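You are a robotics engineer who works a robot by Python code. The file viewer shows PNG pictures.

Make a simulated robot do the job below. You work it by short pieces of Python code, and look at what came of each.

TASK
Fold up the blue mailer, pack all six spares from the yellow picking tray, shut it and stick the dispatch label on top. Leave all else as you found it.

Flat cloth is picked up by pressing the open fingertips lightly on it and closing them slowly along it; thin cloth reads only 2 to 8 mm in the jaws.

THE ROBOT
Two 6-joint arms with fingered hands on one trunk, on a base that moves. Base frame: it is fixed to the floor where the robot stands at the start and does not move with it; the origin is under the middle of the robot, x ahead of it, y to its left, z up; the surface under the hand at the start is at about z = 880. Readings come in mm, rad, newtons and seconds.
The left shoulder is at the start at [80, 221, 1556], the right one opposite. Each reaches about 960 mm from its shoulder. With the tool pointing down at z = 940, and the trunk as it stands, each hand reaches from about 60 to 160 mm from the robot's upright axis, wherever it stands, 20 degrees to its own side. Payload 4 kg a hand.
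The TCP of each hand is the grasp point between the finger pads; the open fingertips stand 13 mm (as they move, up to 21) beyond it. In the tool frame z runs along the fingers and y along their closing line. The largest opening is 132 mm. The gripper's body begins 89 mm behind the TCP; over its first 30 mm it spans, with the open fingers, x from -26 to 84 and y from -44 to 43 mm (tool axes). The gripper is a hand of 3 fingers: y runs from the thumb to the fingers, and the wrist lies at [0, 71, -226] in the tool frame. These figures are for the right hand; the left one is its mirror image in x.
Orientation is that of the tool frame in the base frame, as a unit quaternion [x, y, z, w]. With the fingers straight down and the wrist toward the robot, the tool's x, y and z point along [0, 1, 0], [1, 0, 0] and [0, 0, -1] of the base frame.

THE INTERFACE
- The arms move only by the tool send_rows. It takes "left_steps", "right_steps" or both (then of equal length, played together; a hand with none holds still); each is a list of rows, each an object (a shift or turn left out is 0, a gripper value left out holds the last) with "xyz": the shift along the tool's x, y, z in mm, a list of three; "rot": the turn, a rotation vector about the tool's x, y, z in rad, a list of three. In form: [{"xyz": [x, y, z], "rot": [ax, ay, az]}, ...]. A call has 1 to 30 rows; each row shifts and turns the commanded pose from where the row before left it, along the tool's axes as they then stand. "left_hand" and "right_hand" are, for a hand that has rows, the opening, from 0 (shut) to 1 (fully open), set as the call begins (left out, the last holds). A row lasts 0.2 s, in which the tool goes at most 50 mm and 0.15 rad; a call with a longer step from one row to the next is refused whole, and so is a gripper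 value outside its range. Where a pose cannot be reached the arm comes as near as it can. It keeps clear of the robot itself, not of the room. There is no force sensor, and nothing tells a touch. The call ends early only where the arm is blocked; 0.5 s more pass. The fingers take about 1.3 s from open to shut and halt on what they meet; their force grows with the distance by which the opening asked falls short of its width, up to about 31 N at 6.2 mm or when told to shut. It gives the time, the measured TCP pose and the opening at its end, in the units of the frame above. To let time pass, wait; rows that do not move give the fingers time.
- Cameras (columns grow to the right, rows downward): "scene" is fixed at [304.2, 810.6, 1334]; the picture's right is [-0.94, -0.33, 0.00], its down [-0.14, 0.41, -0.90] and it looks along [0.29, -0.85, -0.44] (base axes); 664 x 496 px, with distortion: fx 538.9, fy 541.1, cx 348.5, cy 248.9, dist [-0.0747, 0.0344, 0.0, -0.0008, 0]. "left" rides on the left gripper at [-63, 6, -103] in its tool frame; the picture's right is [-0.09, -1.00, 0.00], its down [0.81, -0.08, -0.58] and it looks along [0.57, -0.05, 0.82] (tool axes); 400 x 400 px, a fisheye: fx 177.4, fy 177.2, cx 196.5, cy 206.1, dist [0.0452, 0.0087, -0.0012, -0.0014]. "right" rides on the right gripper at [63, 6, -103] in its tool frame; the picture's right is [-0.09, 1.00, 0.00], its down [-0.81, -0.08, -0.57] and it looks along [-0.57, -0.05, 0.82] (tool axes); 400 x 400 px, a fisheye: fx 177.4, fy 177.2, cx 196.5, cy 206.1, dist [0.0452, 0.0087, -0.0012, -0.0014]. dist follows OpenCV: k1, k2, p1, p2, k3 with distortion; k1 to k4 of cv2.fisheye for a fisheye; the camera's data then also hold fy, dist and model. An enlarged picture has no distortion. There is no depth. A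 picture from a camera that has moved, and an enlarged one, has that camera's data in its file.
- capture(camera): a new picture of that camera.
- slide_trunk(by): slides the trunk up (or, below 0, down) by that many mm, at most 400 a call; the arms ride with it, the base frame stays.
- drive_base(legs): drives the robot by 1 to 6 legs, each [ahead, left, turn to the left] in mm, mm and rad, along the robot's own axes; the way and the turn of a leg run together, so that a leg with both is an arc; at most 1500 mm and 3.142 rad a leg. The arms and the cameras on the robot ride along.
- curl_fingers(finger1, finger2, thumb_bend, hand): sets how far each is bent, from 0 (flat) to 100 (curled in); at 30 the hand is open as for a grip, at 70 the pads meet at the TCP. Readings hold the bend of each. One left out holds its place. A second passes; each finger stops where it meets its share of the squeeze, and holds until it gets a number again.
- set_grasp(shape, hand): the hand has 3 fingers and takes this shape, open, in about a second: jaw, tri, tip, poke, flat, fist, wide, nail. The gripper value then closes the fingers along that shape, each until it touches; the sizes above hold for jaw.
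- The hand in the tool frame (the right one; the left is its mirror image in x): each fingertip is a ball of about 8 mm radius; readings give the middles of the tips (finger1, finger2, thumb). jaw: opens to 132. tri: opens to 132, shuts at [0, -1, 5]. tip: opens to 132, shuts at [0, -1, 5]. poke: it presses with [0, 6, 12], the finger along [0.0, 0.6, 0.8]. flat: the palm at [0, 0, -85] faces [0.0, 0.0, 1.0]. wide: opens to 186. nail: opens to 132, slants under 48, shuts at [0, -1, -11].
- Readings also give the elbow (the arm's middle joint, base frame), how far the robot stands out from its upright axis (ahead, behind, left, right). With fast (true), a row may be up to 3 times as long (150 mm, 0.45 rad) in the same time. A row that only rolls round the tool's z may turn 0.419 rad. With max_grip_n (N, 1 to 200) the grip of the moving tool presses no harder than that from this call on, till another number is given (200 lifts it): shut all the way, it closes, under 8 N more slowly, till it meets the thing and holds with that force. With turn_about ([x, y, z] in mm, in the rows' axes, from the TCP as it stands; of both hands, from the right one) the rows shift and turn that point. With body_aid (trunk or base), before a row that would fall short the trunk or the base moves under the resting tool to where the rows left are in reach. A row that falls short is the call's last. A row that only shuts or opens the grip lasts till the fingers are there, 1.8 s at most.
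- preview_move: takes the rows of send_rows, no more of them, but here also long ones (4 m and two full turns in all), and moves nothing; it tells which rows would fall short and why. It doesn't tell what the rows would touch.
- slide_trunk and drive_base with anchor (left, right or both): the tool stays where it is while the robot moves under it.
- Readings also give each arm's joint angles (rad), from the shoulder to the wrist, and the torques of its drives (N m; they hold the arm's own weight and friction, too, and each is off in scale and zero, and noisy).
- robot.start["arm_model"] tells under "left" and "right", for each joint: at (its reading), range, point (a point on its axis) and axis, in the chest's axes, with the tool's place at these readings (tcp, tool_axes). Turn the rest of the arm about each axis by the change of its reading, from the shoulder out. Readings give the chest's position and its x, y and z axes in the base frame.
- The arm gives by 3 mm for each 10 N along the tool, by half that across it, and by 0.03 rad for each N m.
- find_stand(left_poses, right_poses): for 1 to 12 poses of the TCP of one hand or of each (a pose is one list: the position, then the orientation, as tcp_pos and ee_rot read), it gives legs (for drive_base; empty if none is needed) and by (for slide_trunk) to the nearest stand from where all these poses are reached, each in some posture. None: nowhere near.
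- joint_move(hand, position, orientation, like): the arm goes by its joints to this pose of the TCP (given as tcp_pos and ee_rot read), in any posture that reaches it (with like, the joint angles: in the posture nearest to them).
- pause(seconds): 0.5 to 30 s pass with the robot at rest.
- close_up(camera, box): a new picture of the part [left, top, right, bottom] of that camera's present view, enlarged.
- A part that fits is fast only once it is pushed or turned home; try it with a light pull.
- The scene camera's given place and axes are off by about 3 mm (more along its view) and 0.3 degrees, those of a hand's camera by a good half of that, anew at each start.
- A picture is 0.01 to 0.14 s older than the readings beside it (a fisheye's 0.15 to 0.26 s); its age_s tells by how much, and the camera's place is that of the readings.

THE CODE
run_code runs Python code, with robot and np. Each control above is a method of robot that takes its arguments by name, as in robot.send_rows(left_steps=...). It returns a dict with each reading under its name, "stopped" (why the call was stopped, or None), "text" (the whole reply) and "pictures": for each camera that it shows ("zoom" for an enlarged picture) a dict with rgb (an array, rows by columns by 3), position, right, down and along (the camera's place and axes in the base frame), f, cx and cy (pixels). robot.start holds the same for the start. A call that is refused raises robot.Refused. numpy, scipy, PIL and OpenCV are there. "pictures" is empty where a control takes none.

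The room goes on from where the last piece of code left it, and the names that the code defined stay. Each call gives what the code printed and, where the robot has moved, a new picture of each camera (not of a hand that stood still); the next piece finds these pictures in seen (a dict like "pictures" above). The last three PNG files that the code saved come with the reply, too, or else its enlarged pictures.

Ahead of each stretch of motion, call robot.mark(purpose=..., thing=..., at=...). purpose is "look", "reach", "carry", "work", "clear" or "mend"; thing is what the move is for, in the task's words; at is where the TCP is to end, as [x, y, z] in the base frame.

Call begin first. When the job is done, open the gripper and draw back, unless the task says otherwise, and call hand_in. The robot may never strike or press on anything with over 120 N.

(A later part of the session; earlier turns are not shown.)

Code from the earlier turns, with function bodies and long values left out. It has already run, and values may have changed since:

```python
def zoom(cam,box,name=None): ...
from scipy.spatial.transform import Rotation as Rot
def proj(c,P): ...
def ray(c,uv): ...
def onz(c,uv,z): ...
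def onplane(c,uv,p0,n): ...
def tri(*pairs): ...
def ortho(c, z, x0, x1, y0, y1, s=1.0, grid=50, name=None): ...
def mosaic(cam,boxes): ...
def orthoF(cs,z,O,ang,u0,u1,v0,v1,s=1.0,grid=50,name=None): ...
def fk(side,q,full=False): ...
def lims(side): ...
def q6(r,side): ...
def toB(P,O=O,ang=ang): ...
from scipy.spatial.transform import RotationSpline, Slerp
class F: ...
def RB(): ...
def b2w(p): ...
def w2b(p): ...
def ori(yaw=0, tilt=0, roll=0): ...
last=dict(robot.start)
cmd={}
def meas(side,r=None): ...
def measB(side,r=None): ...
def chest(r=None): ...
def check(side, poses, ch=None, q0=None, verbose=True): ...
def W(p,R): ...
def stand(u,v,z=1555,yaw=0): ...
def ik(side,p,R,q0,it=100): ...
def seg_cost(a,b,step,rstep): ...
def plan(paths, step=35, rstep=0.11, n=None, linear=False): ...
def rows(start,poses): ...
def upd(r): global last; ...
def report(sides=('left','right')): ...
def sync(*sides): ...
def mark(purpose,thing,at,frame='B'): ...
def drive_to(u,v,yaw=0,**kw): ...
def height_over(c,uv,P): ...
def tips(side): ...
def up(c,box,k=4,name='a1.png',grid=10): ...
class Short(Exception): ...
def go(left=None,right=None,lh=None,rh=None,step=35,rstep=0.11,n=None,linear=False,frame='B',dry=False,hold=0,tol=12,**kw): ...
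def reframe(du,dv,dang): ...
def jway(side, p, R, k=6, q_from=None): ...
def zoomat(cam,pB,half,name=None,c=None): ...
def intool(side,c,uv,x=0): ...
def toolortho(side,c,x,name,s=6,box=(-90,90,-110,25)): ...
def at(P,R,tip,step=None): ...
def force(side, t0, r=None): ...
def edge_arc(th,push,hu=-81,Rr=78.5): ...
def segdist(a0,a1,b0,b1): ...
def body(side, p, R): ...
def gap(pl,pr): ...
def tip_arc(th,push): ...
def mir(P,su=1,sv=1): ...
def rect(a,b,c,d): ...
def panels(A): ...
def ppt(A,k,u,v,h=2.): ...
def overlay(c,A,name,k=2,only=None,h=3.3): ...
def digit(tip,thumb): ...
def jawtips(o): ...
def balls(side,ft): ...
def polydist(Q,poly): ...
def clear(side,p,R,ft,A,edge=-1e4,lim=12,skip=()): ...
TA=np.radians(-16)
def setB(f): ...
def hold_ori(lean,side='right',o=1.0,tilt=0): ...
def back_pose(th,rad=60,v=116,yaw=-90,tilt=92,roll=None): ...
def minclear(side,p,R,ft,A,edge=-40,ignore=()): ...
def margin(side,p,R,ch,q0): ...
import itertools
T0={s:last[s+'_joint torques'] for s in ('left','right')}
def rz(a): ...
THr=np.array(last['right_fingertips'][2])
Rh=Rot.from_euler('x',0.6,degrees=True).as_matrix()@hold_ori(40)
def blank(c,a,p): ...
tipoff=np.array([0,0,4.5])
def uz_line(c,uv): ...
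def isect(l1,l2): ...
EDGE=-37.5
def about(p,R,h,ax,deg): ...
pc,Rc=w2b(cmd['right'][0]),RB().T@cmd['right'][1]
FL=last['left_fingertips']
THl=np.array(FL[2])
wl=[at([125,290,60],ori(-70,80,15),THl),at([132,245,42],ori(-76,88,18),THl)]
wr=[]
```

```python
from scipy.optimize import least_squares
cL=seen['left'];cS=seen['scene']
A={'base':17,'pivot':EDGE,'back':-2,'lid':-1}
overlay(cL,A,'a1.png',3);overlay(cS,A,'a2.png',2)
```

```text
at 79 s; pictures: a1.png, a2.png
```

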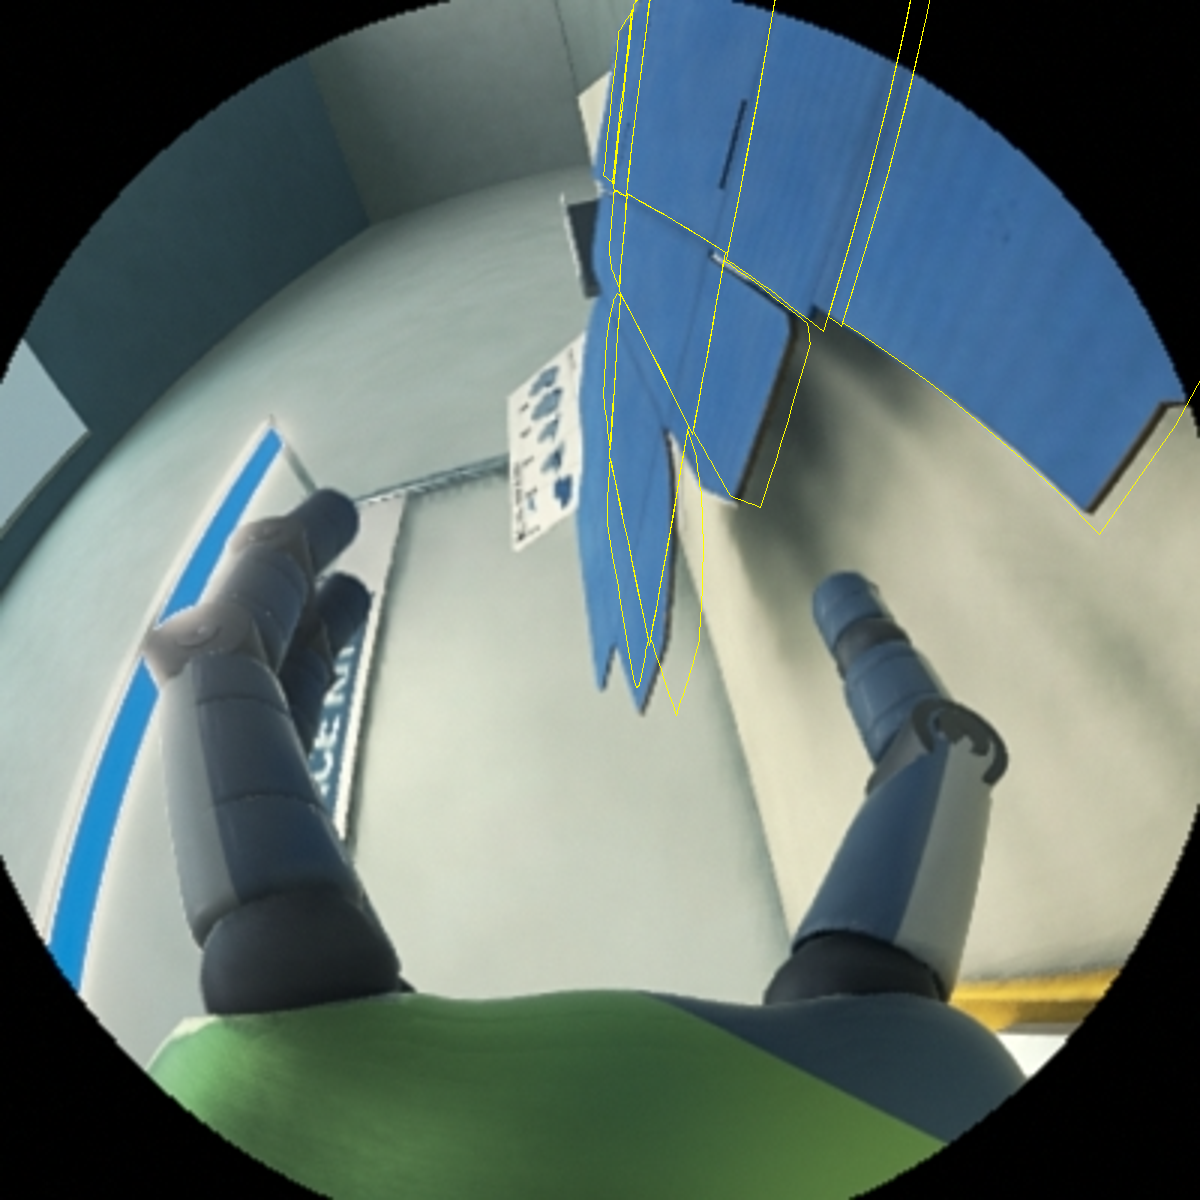

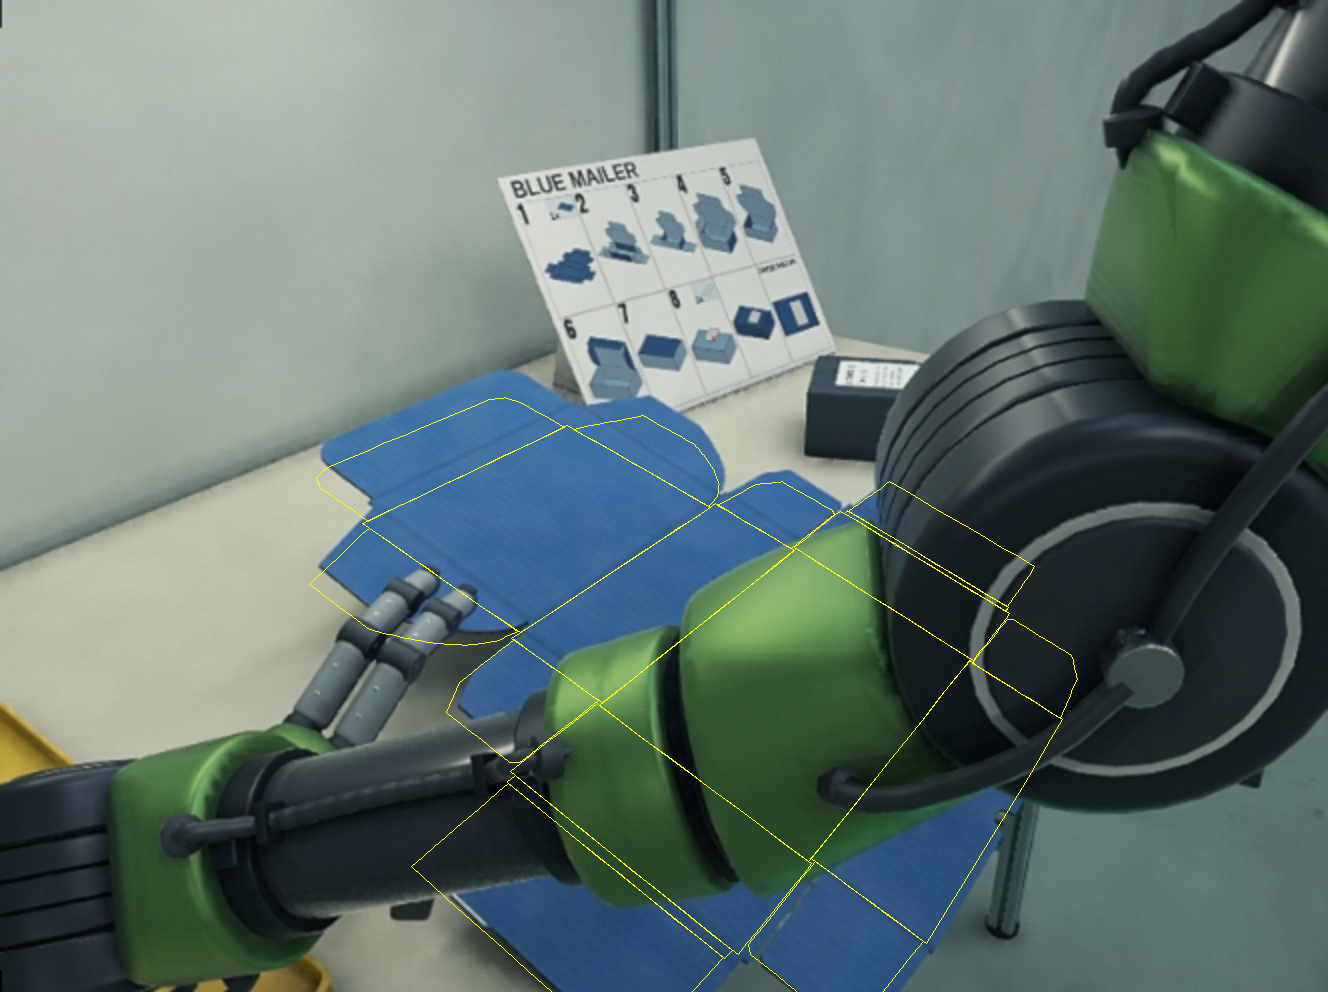

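```python
A={'base':18.5,'pivot':EDGE}
def backP(th,v=124,rad=60):
    t=np.radians(th);return [81+rad*np.cos(t)+9.5*np.sin(t),v,2+rad*np.sin(t)-9.5*np.cos(t)]
for R in (ori(-72,98,22),ori(-78,98,22),ori(-68,96,25)):
    for P_,A_ in (([136,124,38],A),([136,124,26],{'base':11.5,'pivot':EDGE}),(backP(33),{'back':33})):
        p,R_=at(P_,R,THl);m,q=margin('left',p,R_,chest(),q6(last,'left'))
        print(np.round(m,2),q,clear('left',p,R_,FL,A_,EDGE,lim=15))
    print()
for th,R in ((50,ori(-72,94,26)),(70,ori(-76,90,30)),(90,ori(-84,85,34)),(105,ori(-88,82,38)),(120,ori(-92,80,42)),(130,ori(-94,78,46))):
    p,R_=at(backP(th),R,THl);m,q=margin('left',p,R_,chest(),q6(last,'left'))
    print(th,np.round(m,2),q,clear('left',p,R_,FL,{'back':th},EDGE,lim=15))
```

```text
0.52 [ 0.3  0.2  0.9  1.2 -1.1 -2.3] th0-beL:-9 palm-iL:-2 palm-beL:6 th1-beL:7 palm-sL:8 palm-oL:9
0.43 [ 0.3  0.3  0.8  1.2 -1.1 -2.4] th0-beL:-11 th1-beL:-1 palm-iL:-1 th2-beL:1 th2-back:2 palm-sL:7
0.44 [ 0.3  0.3  0.8  1.2 -1.1 -2.4] th0-beL:-10 th1-beL:-8 th2-beL:-4 th2-back:0 th0-table:12 th1-table:13

0.37 [ 0.3  0.3  0.7  1.2 -1.2 -2.4] th0-beL:-7 palm-iL:3 palm-beL:8 th1-beL:9 th2-beL:10 th2-back:12
0.25 [ 0.3  0.4  0.6  1.2 -1.2 -2.5] th0-beL:-10 th1-beL:0 th2-beL:1 th2-back:2 palm-iL:2 palm-beL:11
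0.25 [ 0.3  0.4  0.6  1.2 -1.2 -2.5] th0-beL:-11 th1-beL:-5 th2-beL:-2 th2-back:0 th0-table:12 th1-table:13

0.67 [ 0.3  0.1  1.   1.2 -1.  -2.3] th0-beL:-11 palm-iL:1 th1-beL:4 palm-sL:4 palm-beL:5 palm-oL:5
0.6 [ 0.3  0.2  0.9  1.2 -1.  -2.3] th0-beL:-11 th1-beL:-4 th2-beL:-1 th2-back:2 palm-iL:3 palm-sL:4
0.6 [ 0.3  0.2  1.   1.2 -1.  -2.3] th0-beL:-11 th1-beL:-10 th2-beL:-5 th2-back:0 th2-lid:14 th0-table:14

50 0.72 [ 0.3  0.1  1.1  1.1 -1.1 -2.3] th1-beL:-10 th0-beL:-9 th2-beL:-7 th2-back:0 th2-lid:14
70 0.75 [ 0.3  0.1  1.2  1.  -1.1 -2.3] th1-beL:-10 th2-beL:-8 th0-beL:-6 th2-back:0 th2-lid:14
90 0.69 [ 0.3  0.   1.3  1.  -1.2 -2.3] th0-beL:-11 th1-beL:-10 th2-beL:-6 th2-back:0 th2-lid:14 th2-wL:15
105 0.61 [ 0.3 -0.   1.4  1.  -1.2 -2.4] th0-beL:-9 th1-beL:-9 th2-beL:-4 th2-back:0 f20-wL:13 th2-lid:14
120 0.49 [ 0.3 -0.1  1.4  1.  -1.2 -2.5] f20-wL:-11 f21-wL:-7 f22-lid:-4 th0-beL:-4 th1-beL:-4 f22-wL:-4
130 0.39 [ 0.3 -0.1  1.4  1.  -1.1 -2.6] f21-wL:-4 f22-lid:-3 f20-wL:-3 f22-wL:-3 th0-beL:-2 th1-beL:-1
at 79 s; pictures: none, as the robot has not moved
```

```python
Ri=ori(-78,97,18)
mark('reach','blue mailer: back wall',at([137,124,37],Ri,THl)[0])
w=[at([135,215,38],ori(-77,94,18),THl,20),at([137,124,36],Ri,THl,22)]
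for P_ in ([135,215,38],[136,170,37],[137,124,36]): print(clear('left',*at(P_,Ri,THl),FL,A,EDGE,lim=15))
r=go(left=w)
print(tips('left'))
```

```text
palm-iL:8 th1-beL:10 th2-beL:11
th0-beL:-6 palm-iL:5 palm-beL:8 th1-beL:10 th2-beL:12 th2-back:14
left margin 0.63 (joint 5, row 1) err 0.000 maxstep 0.06 end [0.3, 0.35, 0.71, 1.13, -1.22, -2.33]
rows 6
  left B [117.5 130.6 100.5] err [ 2.5 -0.4  3.5] rot [-0.  -0.2  0.1] grip 113.1 bend [36.0, 36.0, 36.0] t 80.5
[[ 86.5 125.6 157.2]
 [108.8 130.3 165.7]
 [139.7 123.6  39.6]]
at 80 s; pictures: scene, left
```

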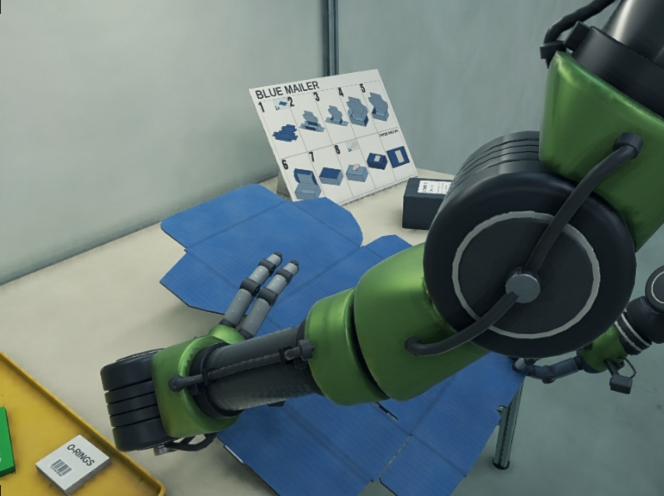

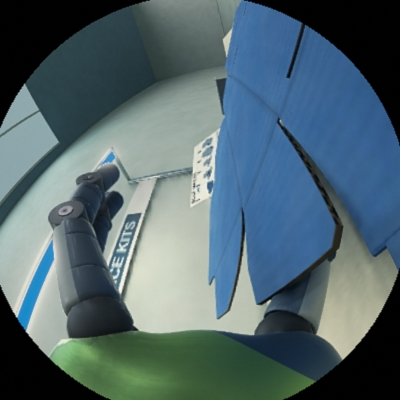

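```python
mark('work','blue mailer: rest it on the thumb',at([136,124,26],Ri,THl)[0])
p,R=about(pc,Rc,[EDGE,0,0],[0,-1,0],12)
R2=R@Rot.from_rotvec([np.radians(12*0.55),0,0]).as_matrix();tip=p+R@tipoff
r=go(left=[at([135,124,25],Ri,THl,5)],right=[at(tip,R2,tipoff,5)])
print(tips('left'),tips('right'))
pr,Rr=measB('right')
Rm=Slerp([0,1],Rot.from_matrix([Rr,Rh]))
hp=at([12,-108,11],Rh,THr)[0]
wr=[(pr+[-32,-26,3],Rr,25),(pr+[-42,-30,50],Rm(0.15).as_matrix()),(pr+[-15,0,105],Rm(0.55).as_matrix()),(hp+[-35,-8,60],Rm(0.95).as_matrix()),(hp+[0,0,28],Rh)]
P=go(right=wr,dry=True,rstep=0.13)
A={'base':11.5,'pivot':EDGE}
for i,(p,R) in enumerate(P['right']): print(i,clear('right',w2b(p),RB().T@R,jawtips(0.45 if i<4 else 1),A,EDGE,lim=15))
```

```text
left margin 0.59 (joint 2, row 2) err 0.000 maxstep 0.03 end [0.3, 0.38, 0.62, 1.15, -1.19, -2.39]
right margin 0.57 (joint 1, row 2) err 0.000 maxstep 0.07 end [0.12, -0.59, 1.51, 0.74, -0.54, -1.46]
rows 3
  left B [114.4 131.8  87.8] err [1.3 0.8 1.8] rot [-0.1 -0.2  0. ] grip 113.1 bend [36.0, 36.0, 36.0] t 82.1
  right B [-142.6 -103.4  -19.7] err [1.4 2.  0. ] rot [ 0.1  0.  -0.2] grip 0.3 bend [71.0, 71.0, 69.0] t 82.1
[[ 83.3 126.9 144.5]
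 [105.5 131.6 152.9]
 [136.6 124.8  26.9]] [[-146.   -90.3  -16.7]
 [-130.9 -108.4  -13.5]
 [-141.7 -104.   -29.7]]
right margin 0.33 (joint 1, row 4) err 0.000 maxstep 0.71 end [-0.78, -0.06, 1.52, -0.88, -1.61, -0.43]
rows 13 right hand would fall short: row 1, 2 (row 1: the arm would meet the robot's body; short by 14.0 mm and 0.0 rad; another posture of the arm reaches the last pose; with body_aid the robot looks for a place from which the rows are in reach)
right fingertips at the last pose, as now bent (base frame): [[443.0, 174.0, 915.0], [460.0, 167.0, 931.0], [446.0, 157.0, 924.0]]
0 
1 
2 
3 
4 
5 
6 
7 
8 
9 
10 
11 
12
at 82 s; pictures: scene, right, left
```

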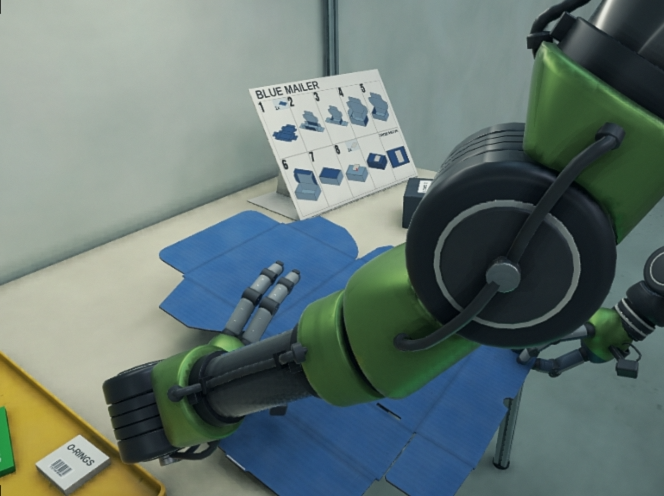

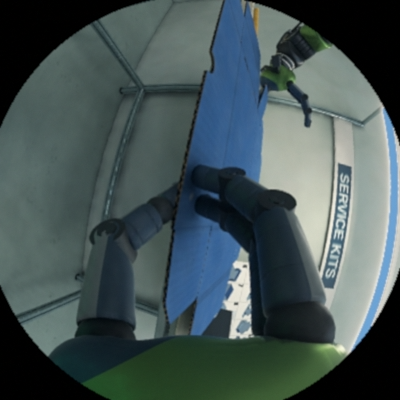

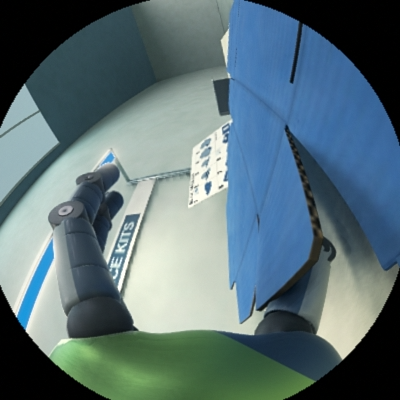

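```python
Ra=ori(45,42);Rm=Slerp([0,1],Rot.from_matrix([Ra,Rh]))
wr=[(pr+[-12,-10,3],ori(42,62,-4),25),(pr+[-28,-20,16],ori(44,48,-2)),(pr+[-25,-12,70],Rm(0.2).as_matrix()),(pr+[40,30,105],Rm(0.7).as_matrix()),(hp+[-25,-5,50],Rh),(hp+[0,0,26],Rh)]
P=go(right=wr,dry=True,rstep=0.13)
for i,(p,R) in enumerate(P['right']): print(i,w2b(p),clear('right',w2b(p),RB().T@R,jawtips(0.45 if i<6 else 1),A,EDGE,lim=18),'| open:',clear('right',w2b(p),RB().T@R,jawtips(1),A,EDGE,lim=18))
```

```text
right margin 0.27 (joint 4, row 10) err 0.000 maxstep 0.19 end [-0.78, -0.06, 1.51, -0.88, -1.6, -0.43]
rows 14 every row is in reach
right fingertips at the last pose, as now bent (base frame): [[443.0, 174.0, 913.0], [460.0, 167.0, 929.0], [446.0, 157.0, 922.0]]
0 [-149.3 -109.6  -18.7]  | open: 
1 [-155.7 -114.1  -16.3]  | open: 
2 [-165.6 -120.4  -11.3]  | open: 
3 [-170.6 -123.4   -2. ]  | open: 
4 [-169.6 -120.    27.4]  | open: 
5 [-167.1 -114.6   52.5]  | open: 
6 [-158.3 -106.5   65.4]  | open: 
7 [-142.6  -95.6   76. ]  | open: 
8 [-122.6  -83.6   83. ]  | open: 
9 [-100.9  -72.6   85.3]  | open: 
10 [-72.7 -60.5  82.8]  | open: 
11 [-39.3 -47.6  76.8]  | open: 
12 [ -9.3 -38.   67.8]  | open: 
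13 [ 14.1 -33.4  44.5] th2-base:14 f12-base:16 | open: th2-base:14 f12-base:16
at 82 s; pictures: scene
```

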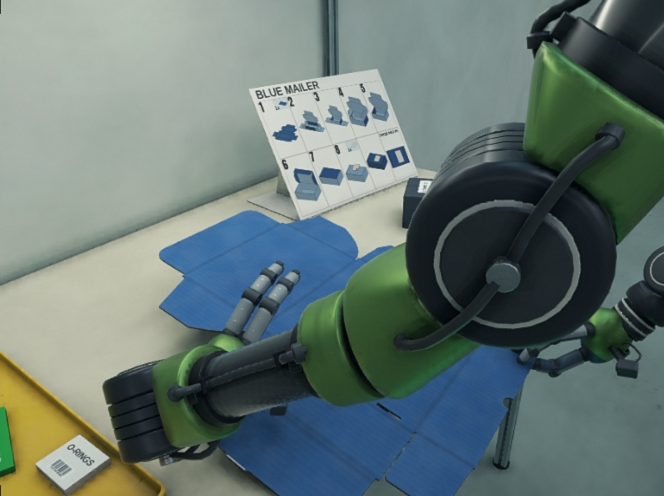

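```python
mark('reach','blue mailer: hold the base',hp)
r=go(right=[(w2b(cmd['right'][0]),RB().T@cmd['right'][1])],rh=1.0)
r=go(right=wr[:4]+[(hp+[-18,-4,52],Rh)],rstep=0.13)
print(tips('right'))
cL=robot.capture(camera='left')['pictures']['left'];cS=robot.capture(camera='scene')['pictures']['scene'];cR=robot.capture(camera='right')['pictures']['right']
overlay(cR,A,'a1.png',2);overlay(cS,A,'a2.png',2)
```

```text
right margin 0.57 (joint 1, row 0) err 0.000 maxstep 0.00 end [0.12, -0.59, 1.51, 0.74, -0.54, -1.46]
rows 1
  right B [-143.6 -104.1  -19.6] err [0.5 1.3 0.1] rot [-0.3  0.2 -0.3] grip 131.9 bend [30.0, 30.0, 27.0] t 84.1
right margin 0.26 (joint 4, row 10) err 0.000 maxstep 0.20 end [-0.81, -0.11, 1.64, -0.88, -1.67, -0.47]
rows 13
  right B [ -1.5 -36.6  69.4] err [ 2.4  0.8 -1.1] rot [-0.2  0.1  0.1] grip 131.9 bend [30.0, 30.0, 26.0] t 87.3
[[  -3.6   37.8   62.2]
 [  16.2   36.8   77.8]
 [  -3.2 -111.3   61.7]]
at 88 s; pictures: scene, right, a1.png, a2.png
```

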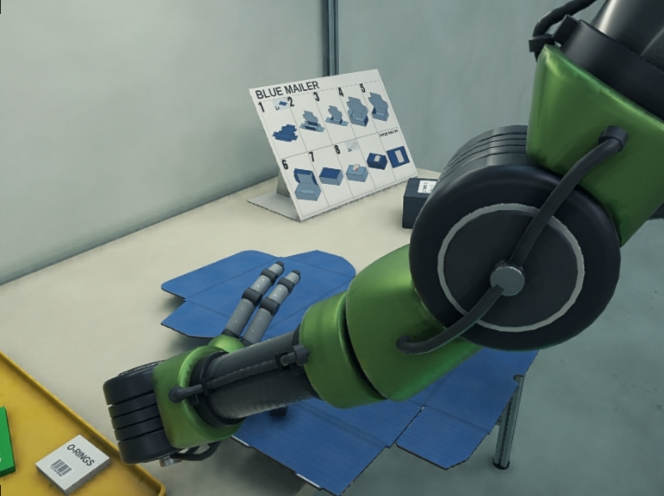

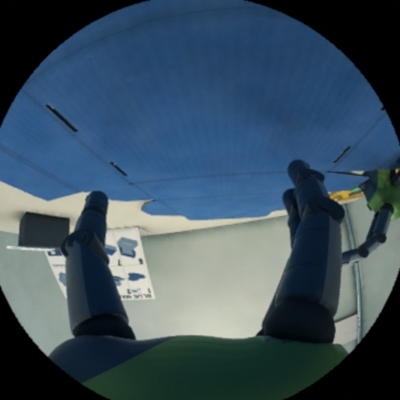

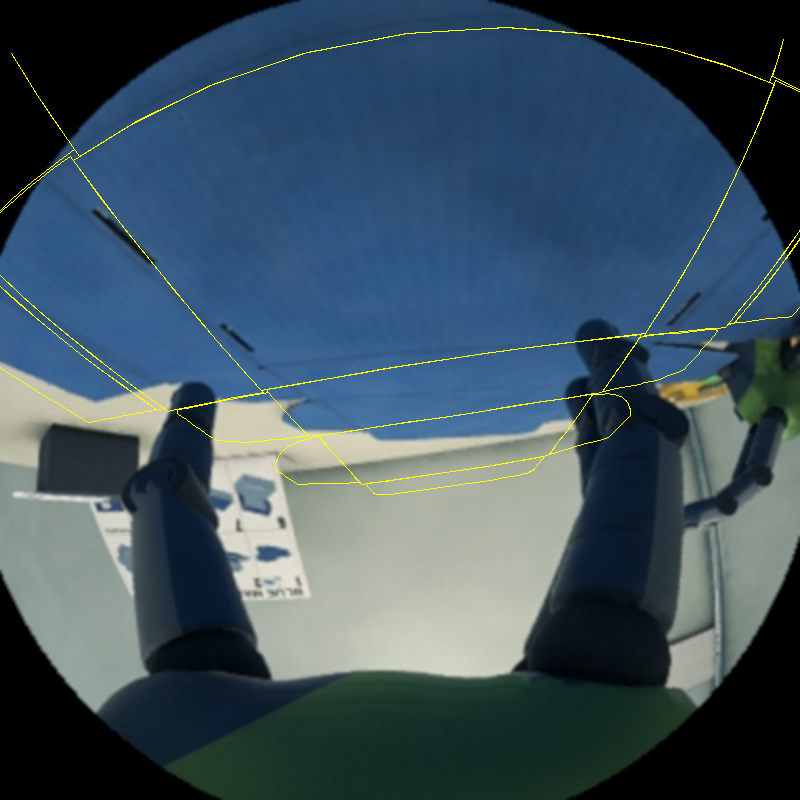

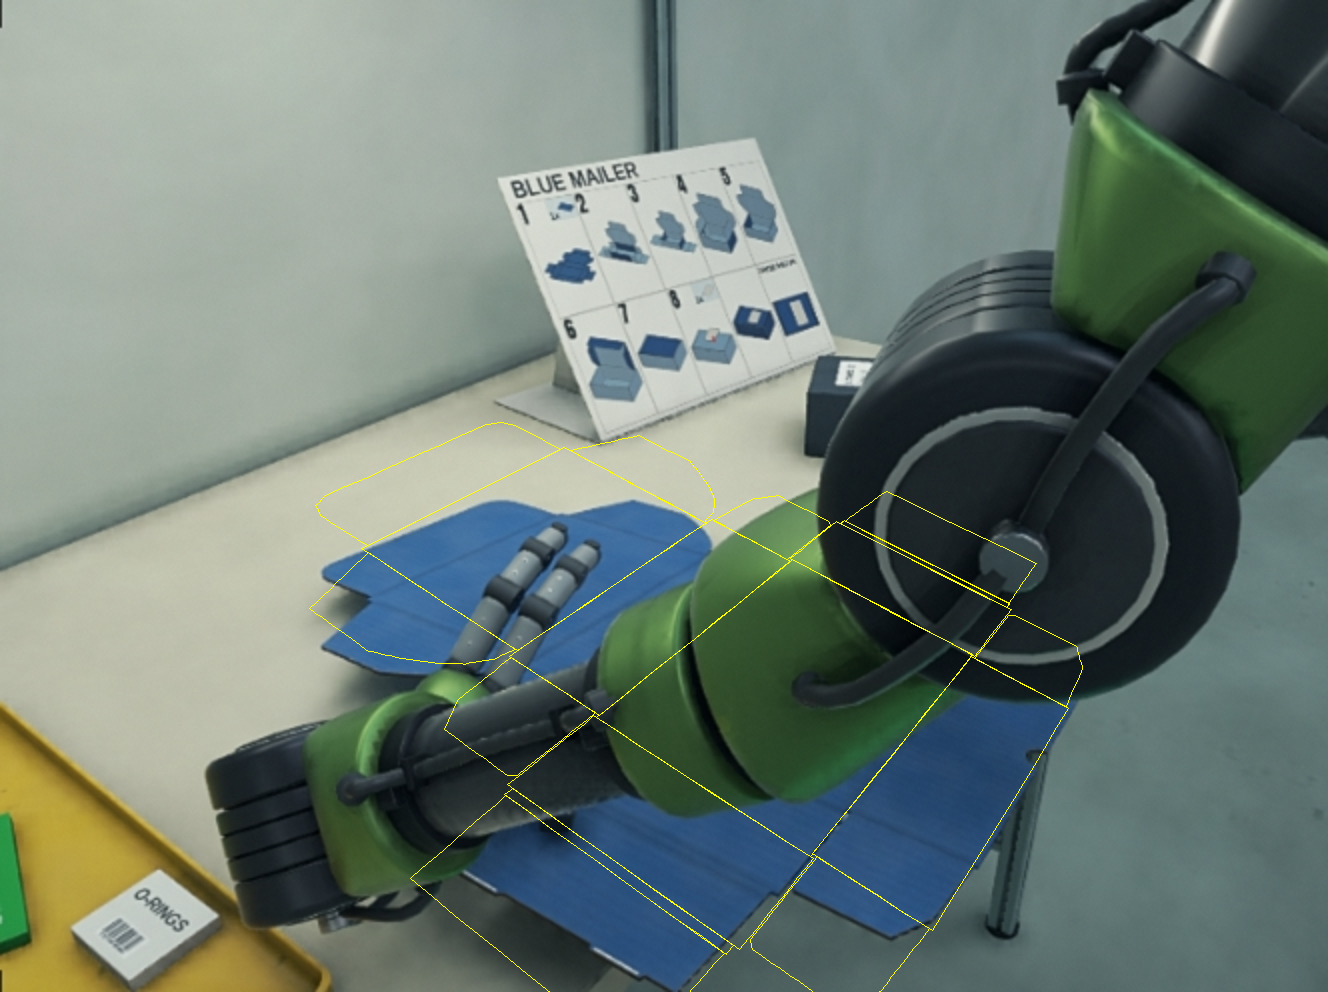

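```python
sync('right');T0['right']=last['right_joint torques'];T0['left']=last['left_joint torques']
mark('work','blue mailer: hold the base, fold the back wall up',at([30,-105,4],Rh,THr)[0])
r=go(right=[at([22,-106,40],Rh,THr,18),at([30,-105,20],Rh,THr,10),at([31,-105,2],Rh,THr,6)],hold=1,tol=16)
print(tips('right'),force('right',T0['right']));report();print(tips('left'),force('left',T0['left']))
cL=robot.capture(camera='left')['pictures']['left'];cS=robot.capture(camera='scene')['pictures']['scene'];cR=robot.capture(camera='right')['pictures']['right']
A={'back':33}
overlay(cR,A,'a1.png',2);overlay(cS,A,'a2.png',2);overlay(cL,A,'a3.png',2)
```

```text
right margin 0.38 (joint 4, row 0) err 0.000 maxstep 0.06 end [-0.75, 0.02, 1.33, -0.88, -1.51, -0.36]
rows 9
  right B [ 31.7 -28.2  19.7] err [-1.4  2.3 10.2] rot [-0.1 -0.3  0.2] grip 131.1 bend [30.0, 30.0, 30.0] t 90.0
[[  29.4   46.3   12.6]
 [  49.1   45.3   28.4]
 [  29.2 -104.1   11.7]] [-8.7 -0.1 29. ]
  left B [111.4 130.8  87.2] err [-1.7 -0.2  1.2] rot [-0.1 -0.   0.1] grip 113.1 bend [36.0, 36.0, 36.0] t 90.0
  right B [ 31.7 -28.2  19.7] err [-1.4  2.3 10.2] rot [-0.1 -0.3  0.2] grip 131.1 bend [30.0, 30.0, 30.0] t 90.0
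[[ 80.5 125.9 144. ]
 [102.8 130.6 152.4]
 [134.4 123.6  24.1]] [-0.7 -1.  -7.3]
at 90 s; pictures: scene, right, a1.png, a2.png, a3.png
```

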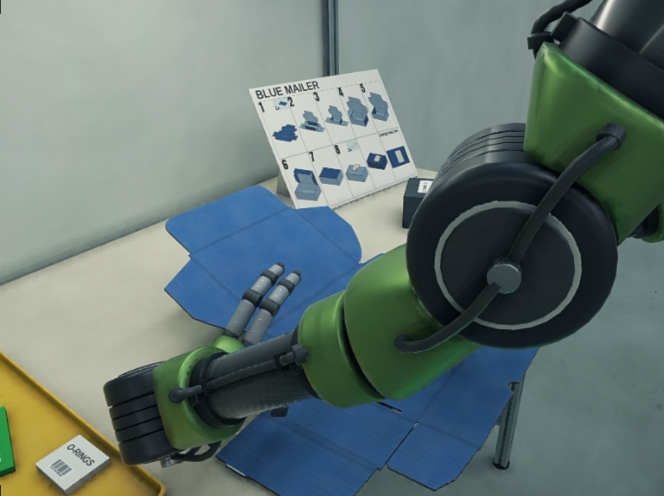

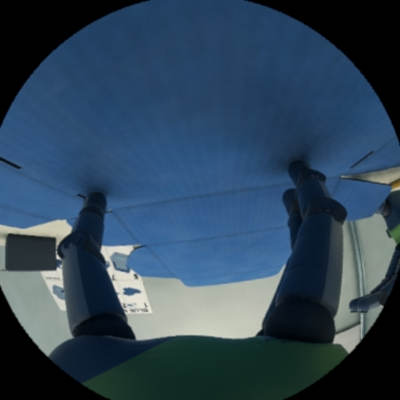

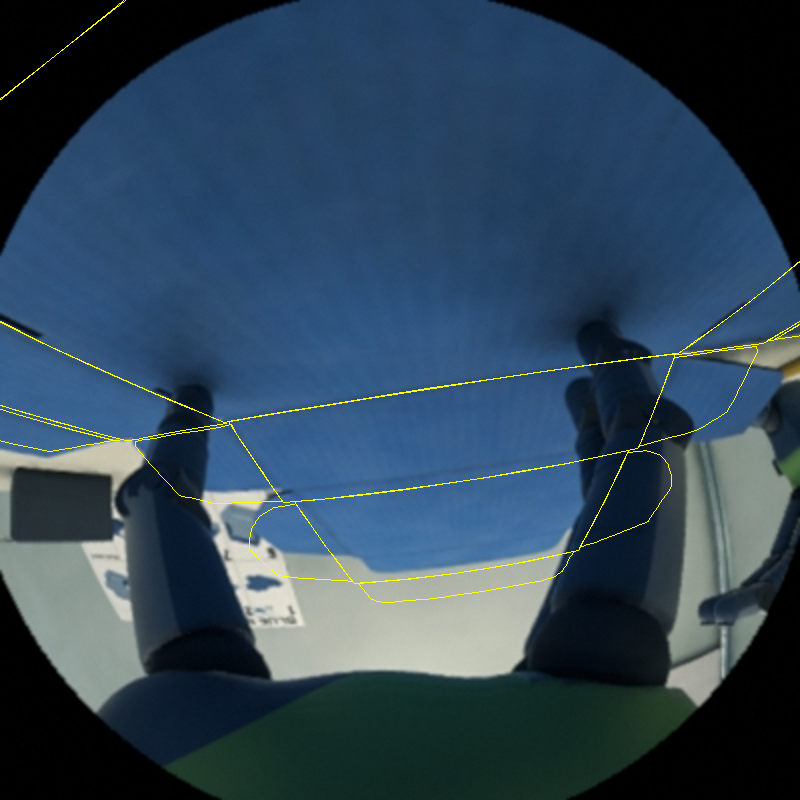

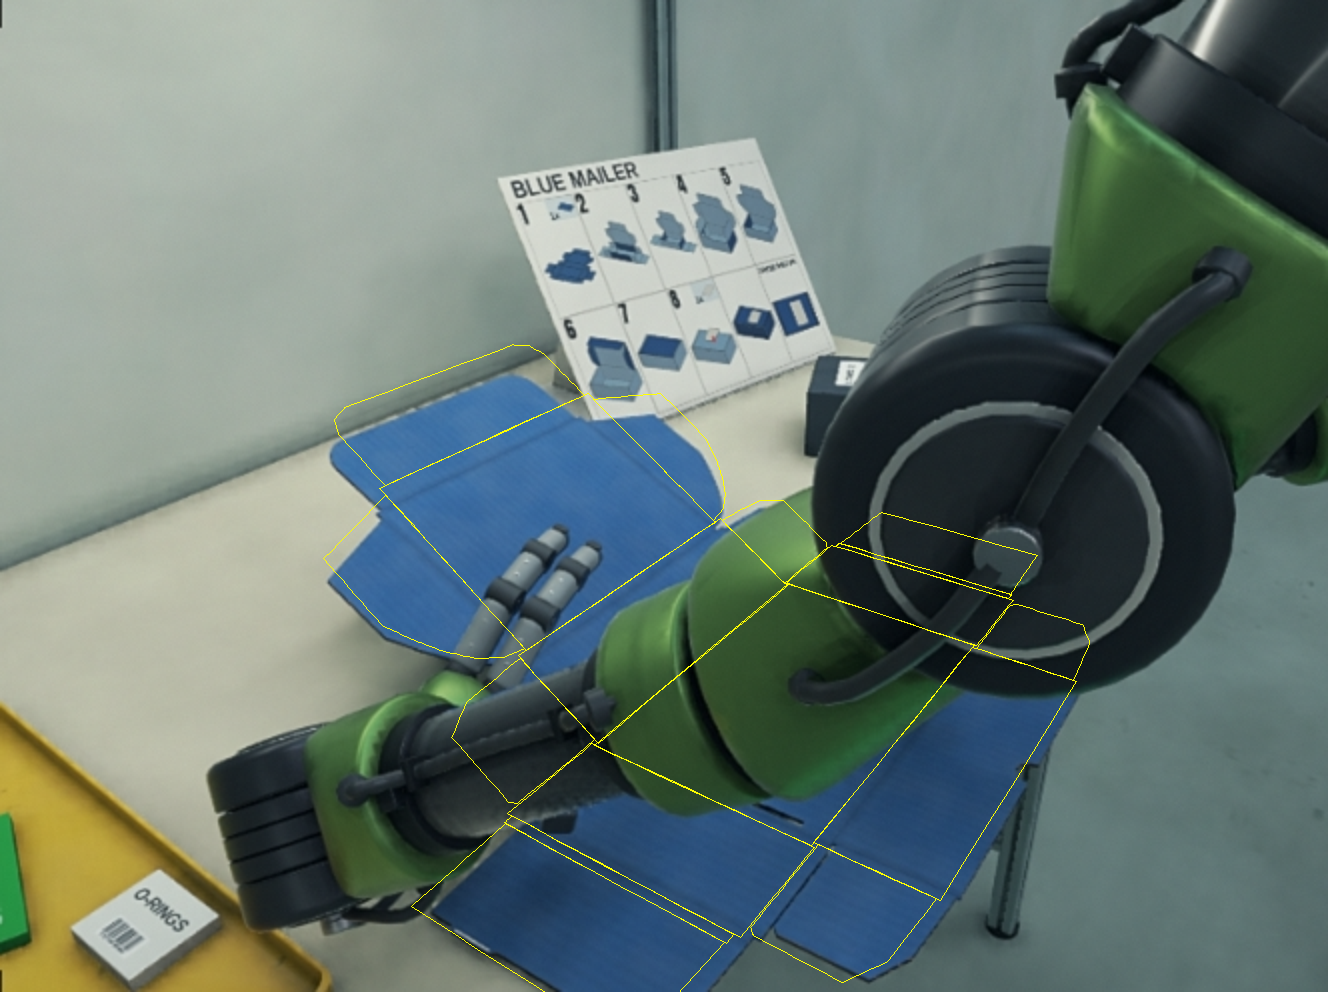

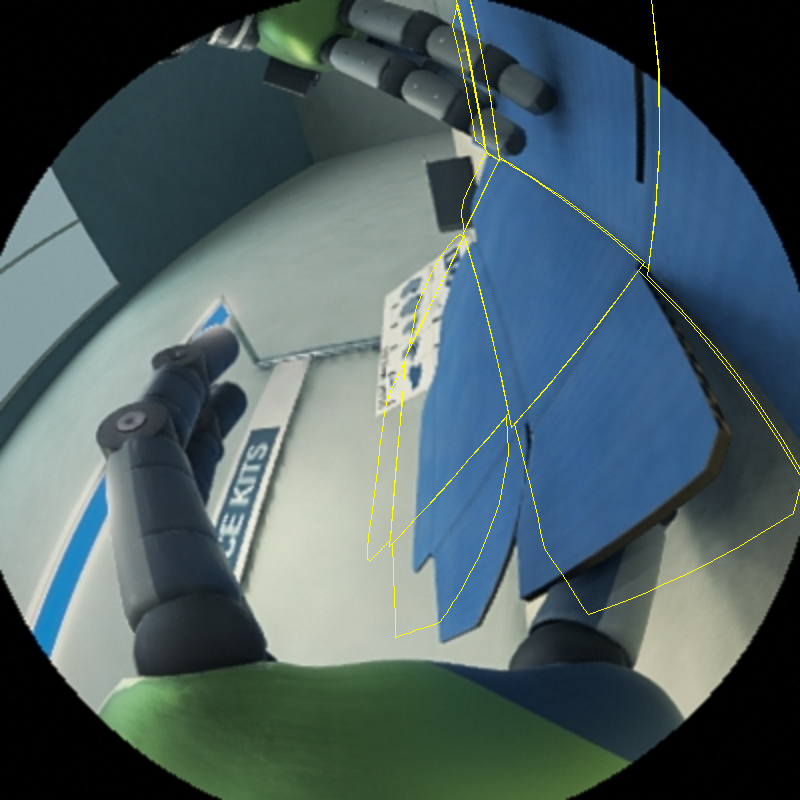

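```python
BL=balls('left',FL)
qq=q6(last,'left')
for th in (45,65,85,100,115):
    res=[]
    for yw,tl,rl in itertools.product((-80,-86,-92,-98,-104),(80,90,100),(15,25,35,45)):
        p,R=at(backP(th,123),ori(yw,tl,rl),THl)
        c=minclear('left',p,R,BL,{'back':th},EDGE,ignore=('th2',))
        if c<-7: continue
        m,q=margin('left',p,R,chest(),qq)
        if m>0.1: res.append((round(c),round(float(m),2),yw,tl,rl))
    res.sort(reverse=True);print(th,res[:8])
```

```text
45 [(-5, 0.34, -104, 80, 15), (-6, 0.12, -98, 90, 25), (-7, 0.46, -104, 80, 25), (-7, 0.2, -98, 90, 35)]
65 [(2, 0.23, -104, 90, 35), (2, 0.19, -104, 90, 25), (0, 0.54, -104, 80, 15), (-1, 0.31, -98, 90, 15), (-2, 0.61, -104, 80, 25), (-3, 0.41, -98, 90, 25), (-4, 0.45, -104, 80, 35), (-4, 0.34, -98, 90, 35)]
85 [(4, 0.43, -104, 90, 25), (3, 0.31, -104, 90, 35), (3, 0.12, -104, 90, 45), (1, 0.57, -98, 90, 25), (1, 0.57, -104, 80, 25), (0, 0.49, -104, 80, 35), (-1, 0.4, -98, 90, 35), (-2, 0.62, -98, 80, 25)]
100 [(4, 0.34, -104, 90, 35), (3, 0.21, -98, 100, 35), (3, 0.15, -104, 90, 45), (2, 0.5, -104, 80, 35), (1, 0.42, -98, 90, 35), (1, 0.3, -104, 80, 45), (0, 0.22, -98, 90, 45), (-1, 0.58, -98, 80, 35)]
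115 [(5, 0.44, -104, 80, 15), (4, 0.42, -104, 90, 15), (3, 0.49, -98, 80, 15), (2, 0.46, -98, 90, 15), (1, 0.28, -98, 100, 15), (1, 0.22, -98, 90, 45), (0, 0.55, -92, 80, 15), (-1, 0.51, -92, 90, 15)]
at 90 s; pictures: none, as the robot has not moved
```

```python
OB={33:(-79,96,18),45:(-87,92,20),65:(-97,88,25),85:(-100,86,30),100:(-100,85,38),112:(-99,86,46),125:(-98,86,54)}
def back_wp(th,step=10,v=122):
    k=sorted(OB);o=[np.interp(th,k,[OB[i][j] for i in k]) for j in range(3)]
    return at(backP(th,v),ori(*o),THl,step)
for th in (45,65,85,102): print(clear('left',*back_wp(th)[:2],FL,{'back':th},EDGE,lim=10),gap(W(*back_wp(th)[:2]),meas('right')))
r=go(left=[back_wp(t) for t in (45,55,65,75,85,94,102)],hold=1)
print(tips('left'),force('left',T0['left']));report()
def look(A,k=2):
    global cL,cR,cS
    cL=robot.capture(camera='left')['pictures']['left'];cS=robot.capture(camera='scene')['pictures']['scene'];cR=robot.capture(camera='right')['pictures']['right']
    overlay(cR,A,'a1.png',k);overlay(cS,A,'a2.png',2);overlay(cL,A,'a3.png',k)
look({'back':100})
```

```text
th0-beL:-11 th1-beL:-7 th2-beL:-3 th2-back:0 (131, 'thumb', 'fing')
th0-beL:-5 th1-beL:-1 th2-back:0 th2-beL:0 (126, 'thumb', 'fing')
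th2-back:0 th0-beL:0 th2-beL:0 th1-beL:1 (117, 'fing', 'fing')
th2-back:0 th2-beL:0 th0-beL:1 th1-beL:1 (104, 'fing', 'fing')
left margin 0.39 (joint 5, row 9) err 0.000 maxstep 0.06 end [0.32, 0.14, 1.16, 1.02, -1.35, -2.61]
rows 11
  left B [ 38.2 129.1 116.5] err [1.6 2.  3.6] rot [ 0.1 -0.6  0.2] grip 112.5 bend [36.0, 36.0, 37.0] t 93.3
[[-12.5 125.9 156.8]
 [  5.2 122.5 173. ]
 [ 79.1 123.5  67.4]] [3.3 3.7 2.5]
  left B [ 38.2 129.1 116.5] err [1.6 2.  3.6] rot [ 0.1 -0.6  0.2] grip 112.5 bend [36.0, 36.0, 37.0] t 93.3
  right B [ 31.2 -28.8  18.1] err [-1.9  1.6  8.6] rot [-1.  -0.3  0.1] grip 131.5 bend [30.0, 30.0, 29.0] t 93.3
at 93 s; pictures: scene, left, a1.png, a2.png, a3.png
```

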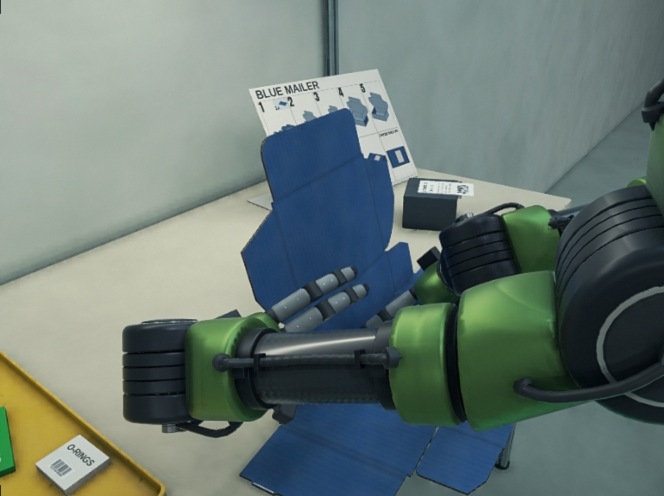

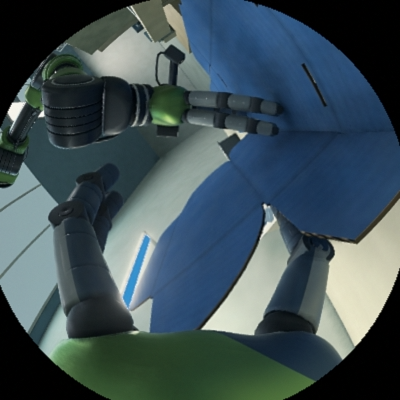

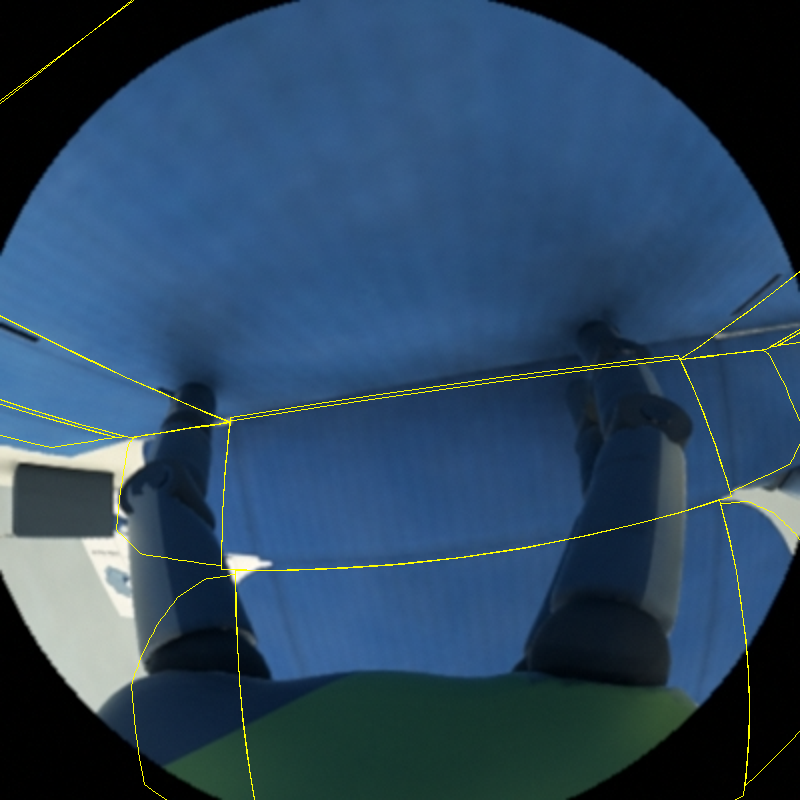

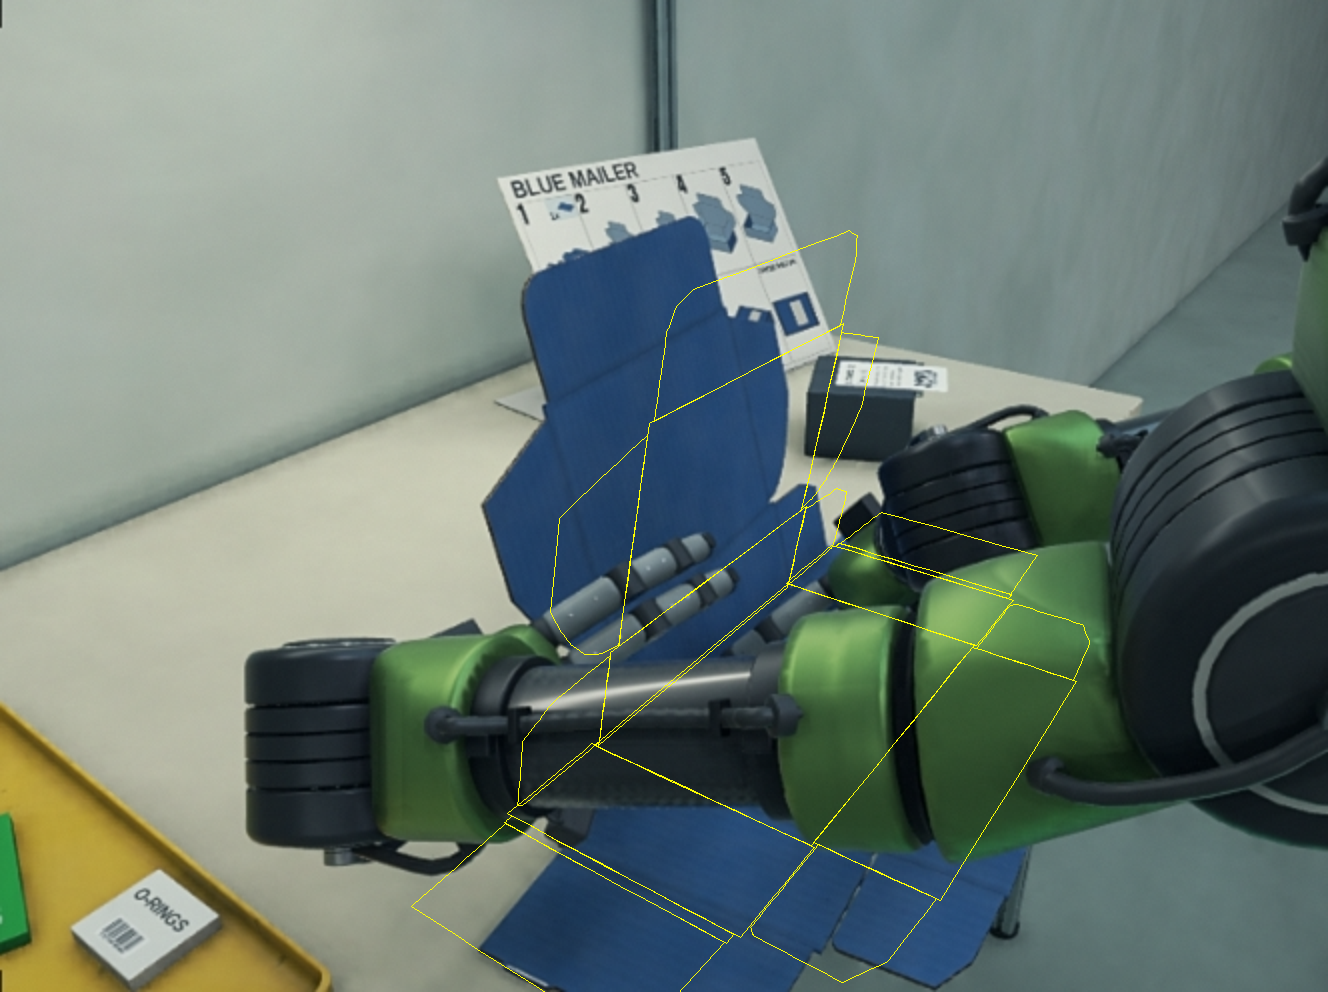

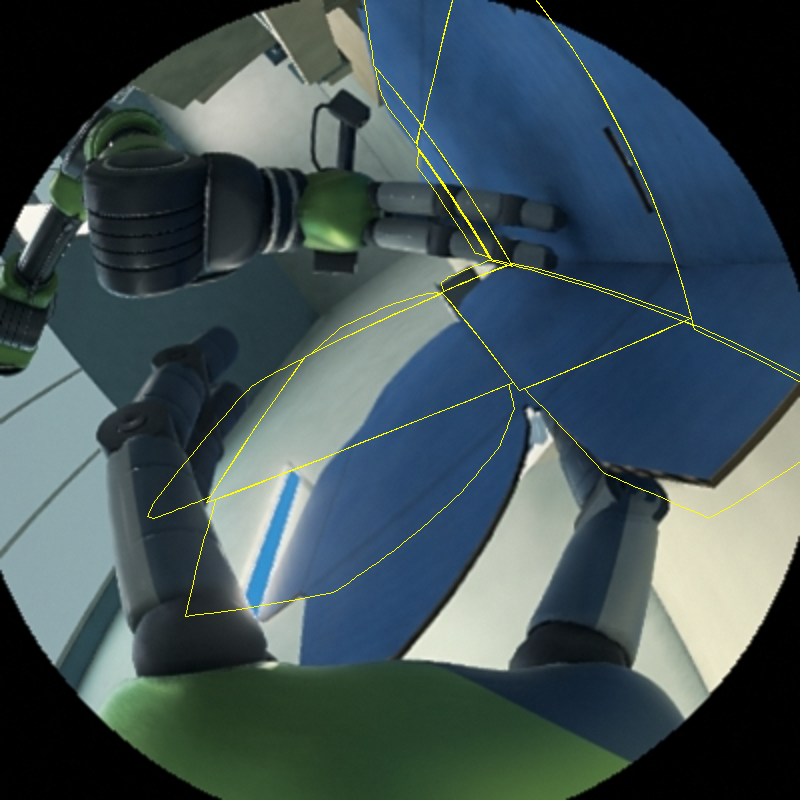

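```python
SB=RB()@np.array([4.5,1.5,0])
def fixS(c):
    if abs(c['position'][2]-1334)<1e-6 and abs(c['position'][0]-304.2)<1e-6: c=dict(c);c['position']=c['position']+SB
    return c
def fit(obs,A0,free,pose=True,apply=True):
    # obs: (cam,k,pixel,panel,u,v[,h])
    def model(x):
        A=dict(A0);A.update(zip(free,x[3:]));T=panels(A);Q=rz(x[2]);out=[]
        for o in obs:
            c,k,px,n,u,v=o[:6];h=o[6] if len(o)>6 else 3.
            c=fixS(c);P=b2w(Q@(T[n][0]@[u,v,h]+T[n][1])+[x[0],x[1],-0.5])
            d=ray(c,(np.array(px)+.5)/k-.5)[0];w=P-c['position'];out.append(w-d*(w@d))
        return np.array(out)
    wp=0.02 if pose else 100
    f=lambda x:np.r_[model(x).ravel(),wp*x[:3],0.01*(x[3:]-[A0.get(k,0) for k in free])]
    s=least_squares(f,np.r_[0,0,0,[A0.get(k,0) for k in free]].astype(float),loss='soft_l1',f_scale=2)
    A=dict(A0);A.update({k:round(float(v),1) for k,v in zip(free,s.x[3:])})
    print('pose',s.x[:3],A,'res',np.linalg.norm(model(s.x),axis=1))
    if pose and apply: reframe(*s.x[:3])
    return A
def look(A,k=2,cams=('right','scene','left')):
    global cL,cR,cS
    cL=robot.capture(camera='left')['pictures']['left'];cS=robot.capture(camera='scene')['pictures']['scene'];cR=robot.capture(camera='right')['pictures']['right']
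    show(A,k,cams)
def show(A,k=2,cams=('right','scene','left')):
    for i,n in enumerate(cams): overlay({'right':cR,'left':cL,'scene':fixS(cS)}[n],A,'a%d.png'%(i+1),2 if n=='scene' else k,h=2.8)
TABLE_E=b2w([EDGE,0,0]);TABLE_N=np.array([np.cos(TA),np.sin(TA),0])
def edge_u(v=0): # table edge in the present mailer frame
    return ((TABLE_E-b2w([0,v,0]))@TABLE_N)/(RB()[:,0]@TABLE_N)
obs=[(cS,2,(482,506),'wL',287,186),(cS,2,(545,404),'lid',317,115),(cS,2,(724,307),'lid',317,-115),(cS,2,(771,311),'wR',287,-186),(cS,2,(816,486),'beR',141,-201),(cS,2,(802,484),'beR',154,-177),
(cS,2,(480,951),'iL',75,290),(cS,2,(833,941),'feL',-88,201),(cS,2,(934,986),'feL',-141,201),
(cL,2,(606,128),'base',26,120.5),(cL,2,(652,212),'base',59,120.5),(cL,2,(528,406),'lid',160,117),(cL,2,(713,485),'beL',141,201),(cR,2,(270,563),'lid',160,-117)]
A=fit(obs,{'back':80},['back','lid','beL'])
show(A);print(edge_u(-290),edge_u(0),edge_u(290));print(tips('left'),tips('right'))
```

```text
pose [-11.4  -6.4   6.4] {'back': 77.9, 'lid': -3.4, 'beL': 2.0} res [ 1.   2.4  2.2 10.9  1.1  1.8  2.   2.1  1.5  0.7  1.   3.   0.4  1.9]
-62.31763305191735 -26.33726090495003 9.643111242017294
[[ 13.6 131.5 156.8]
 [ 30.8 126.3 173. ]
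 [104.4 119.   67.4]] [[  46.    47.1    9.8]
 [  65.5   44.1   25.6]
 [  30.1 -101.4   10.9]]
at 93 s; pictures: a1.png, a2.png, a3.png
```

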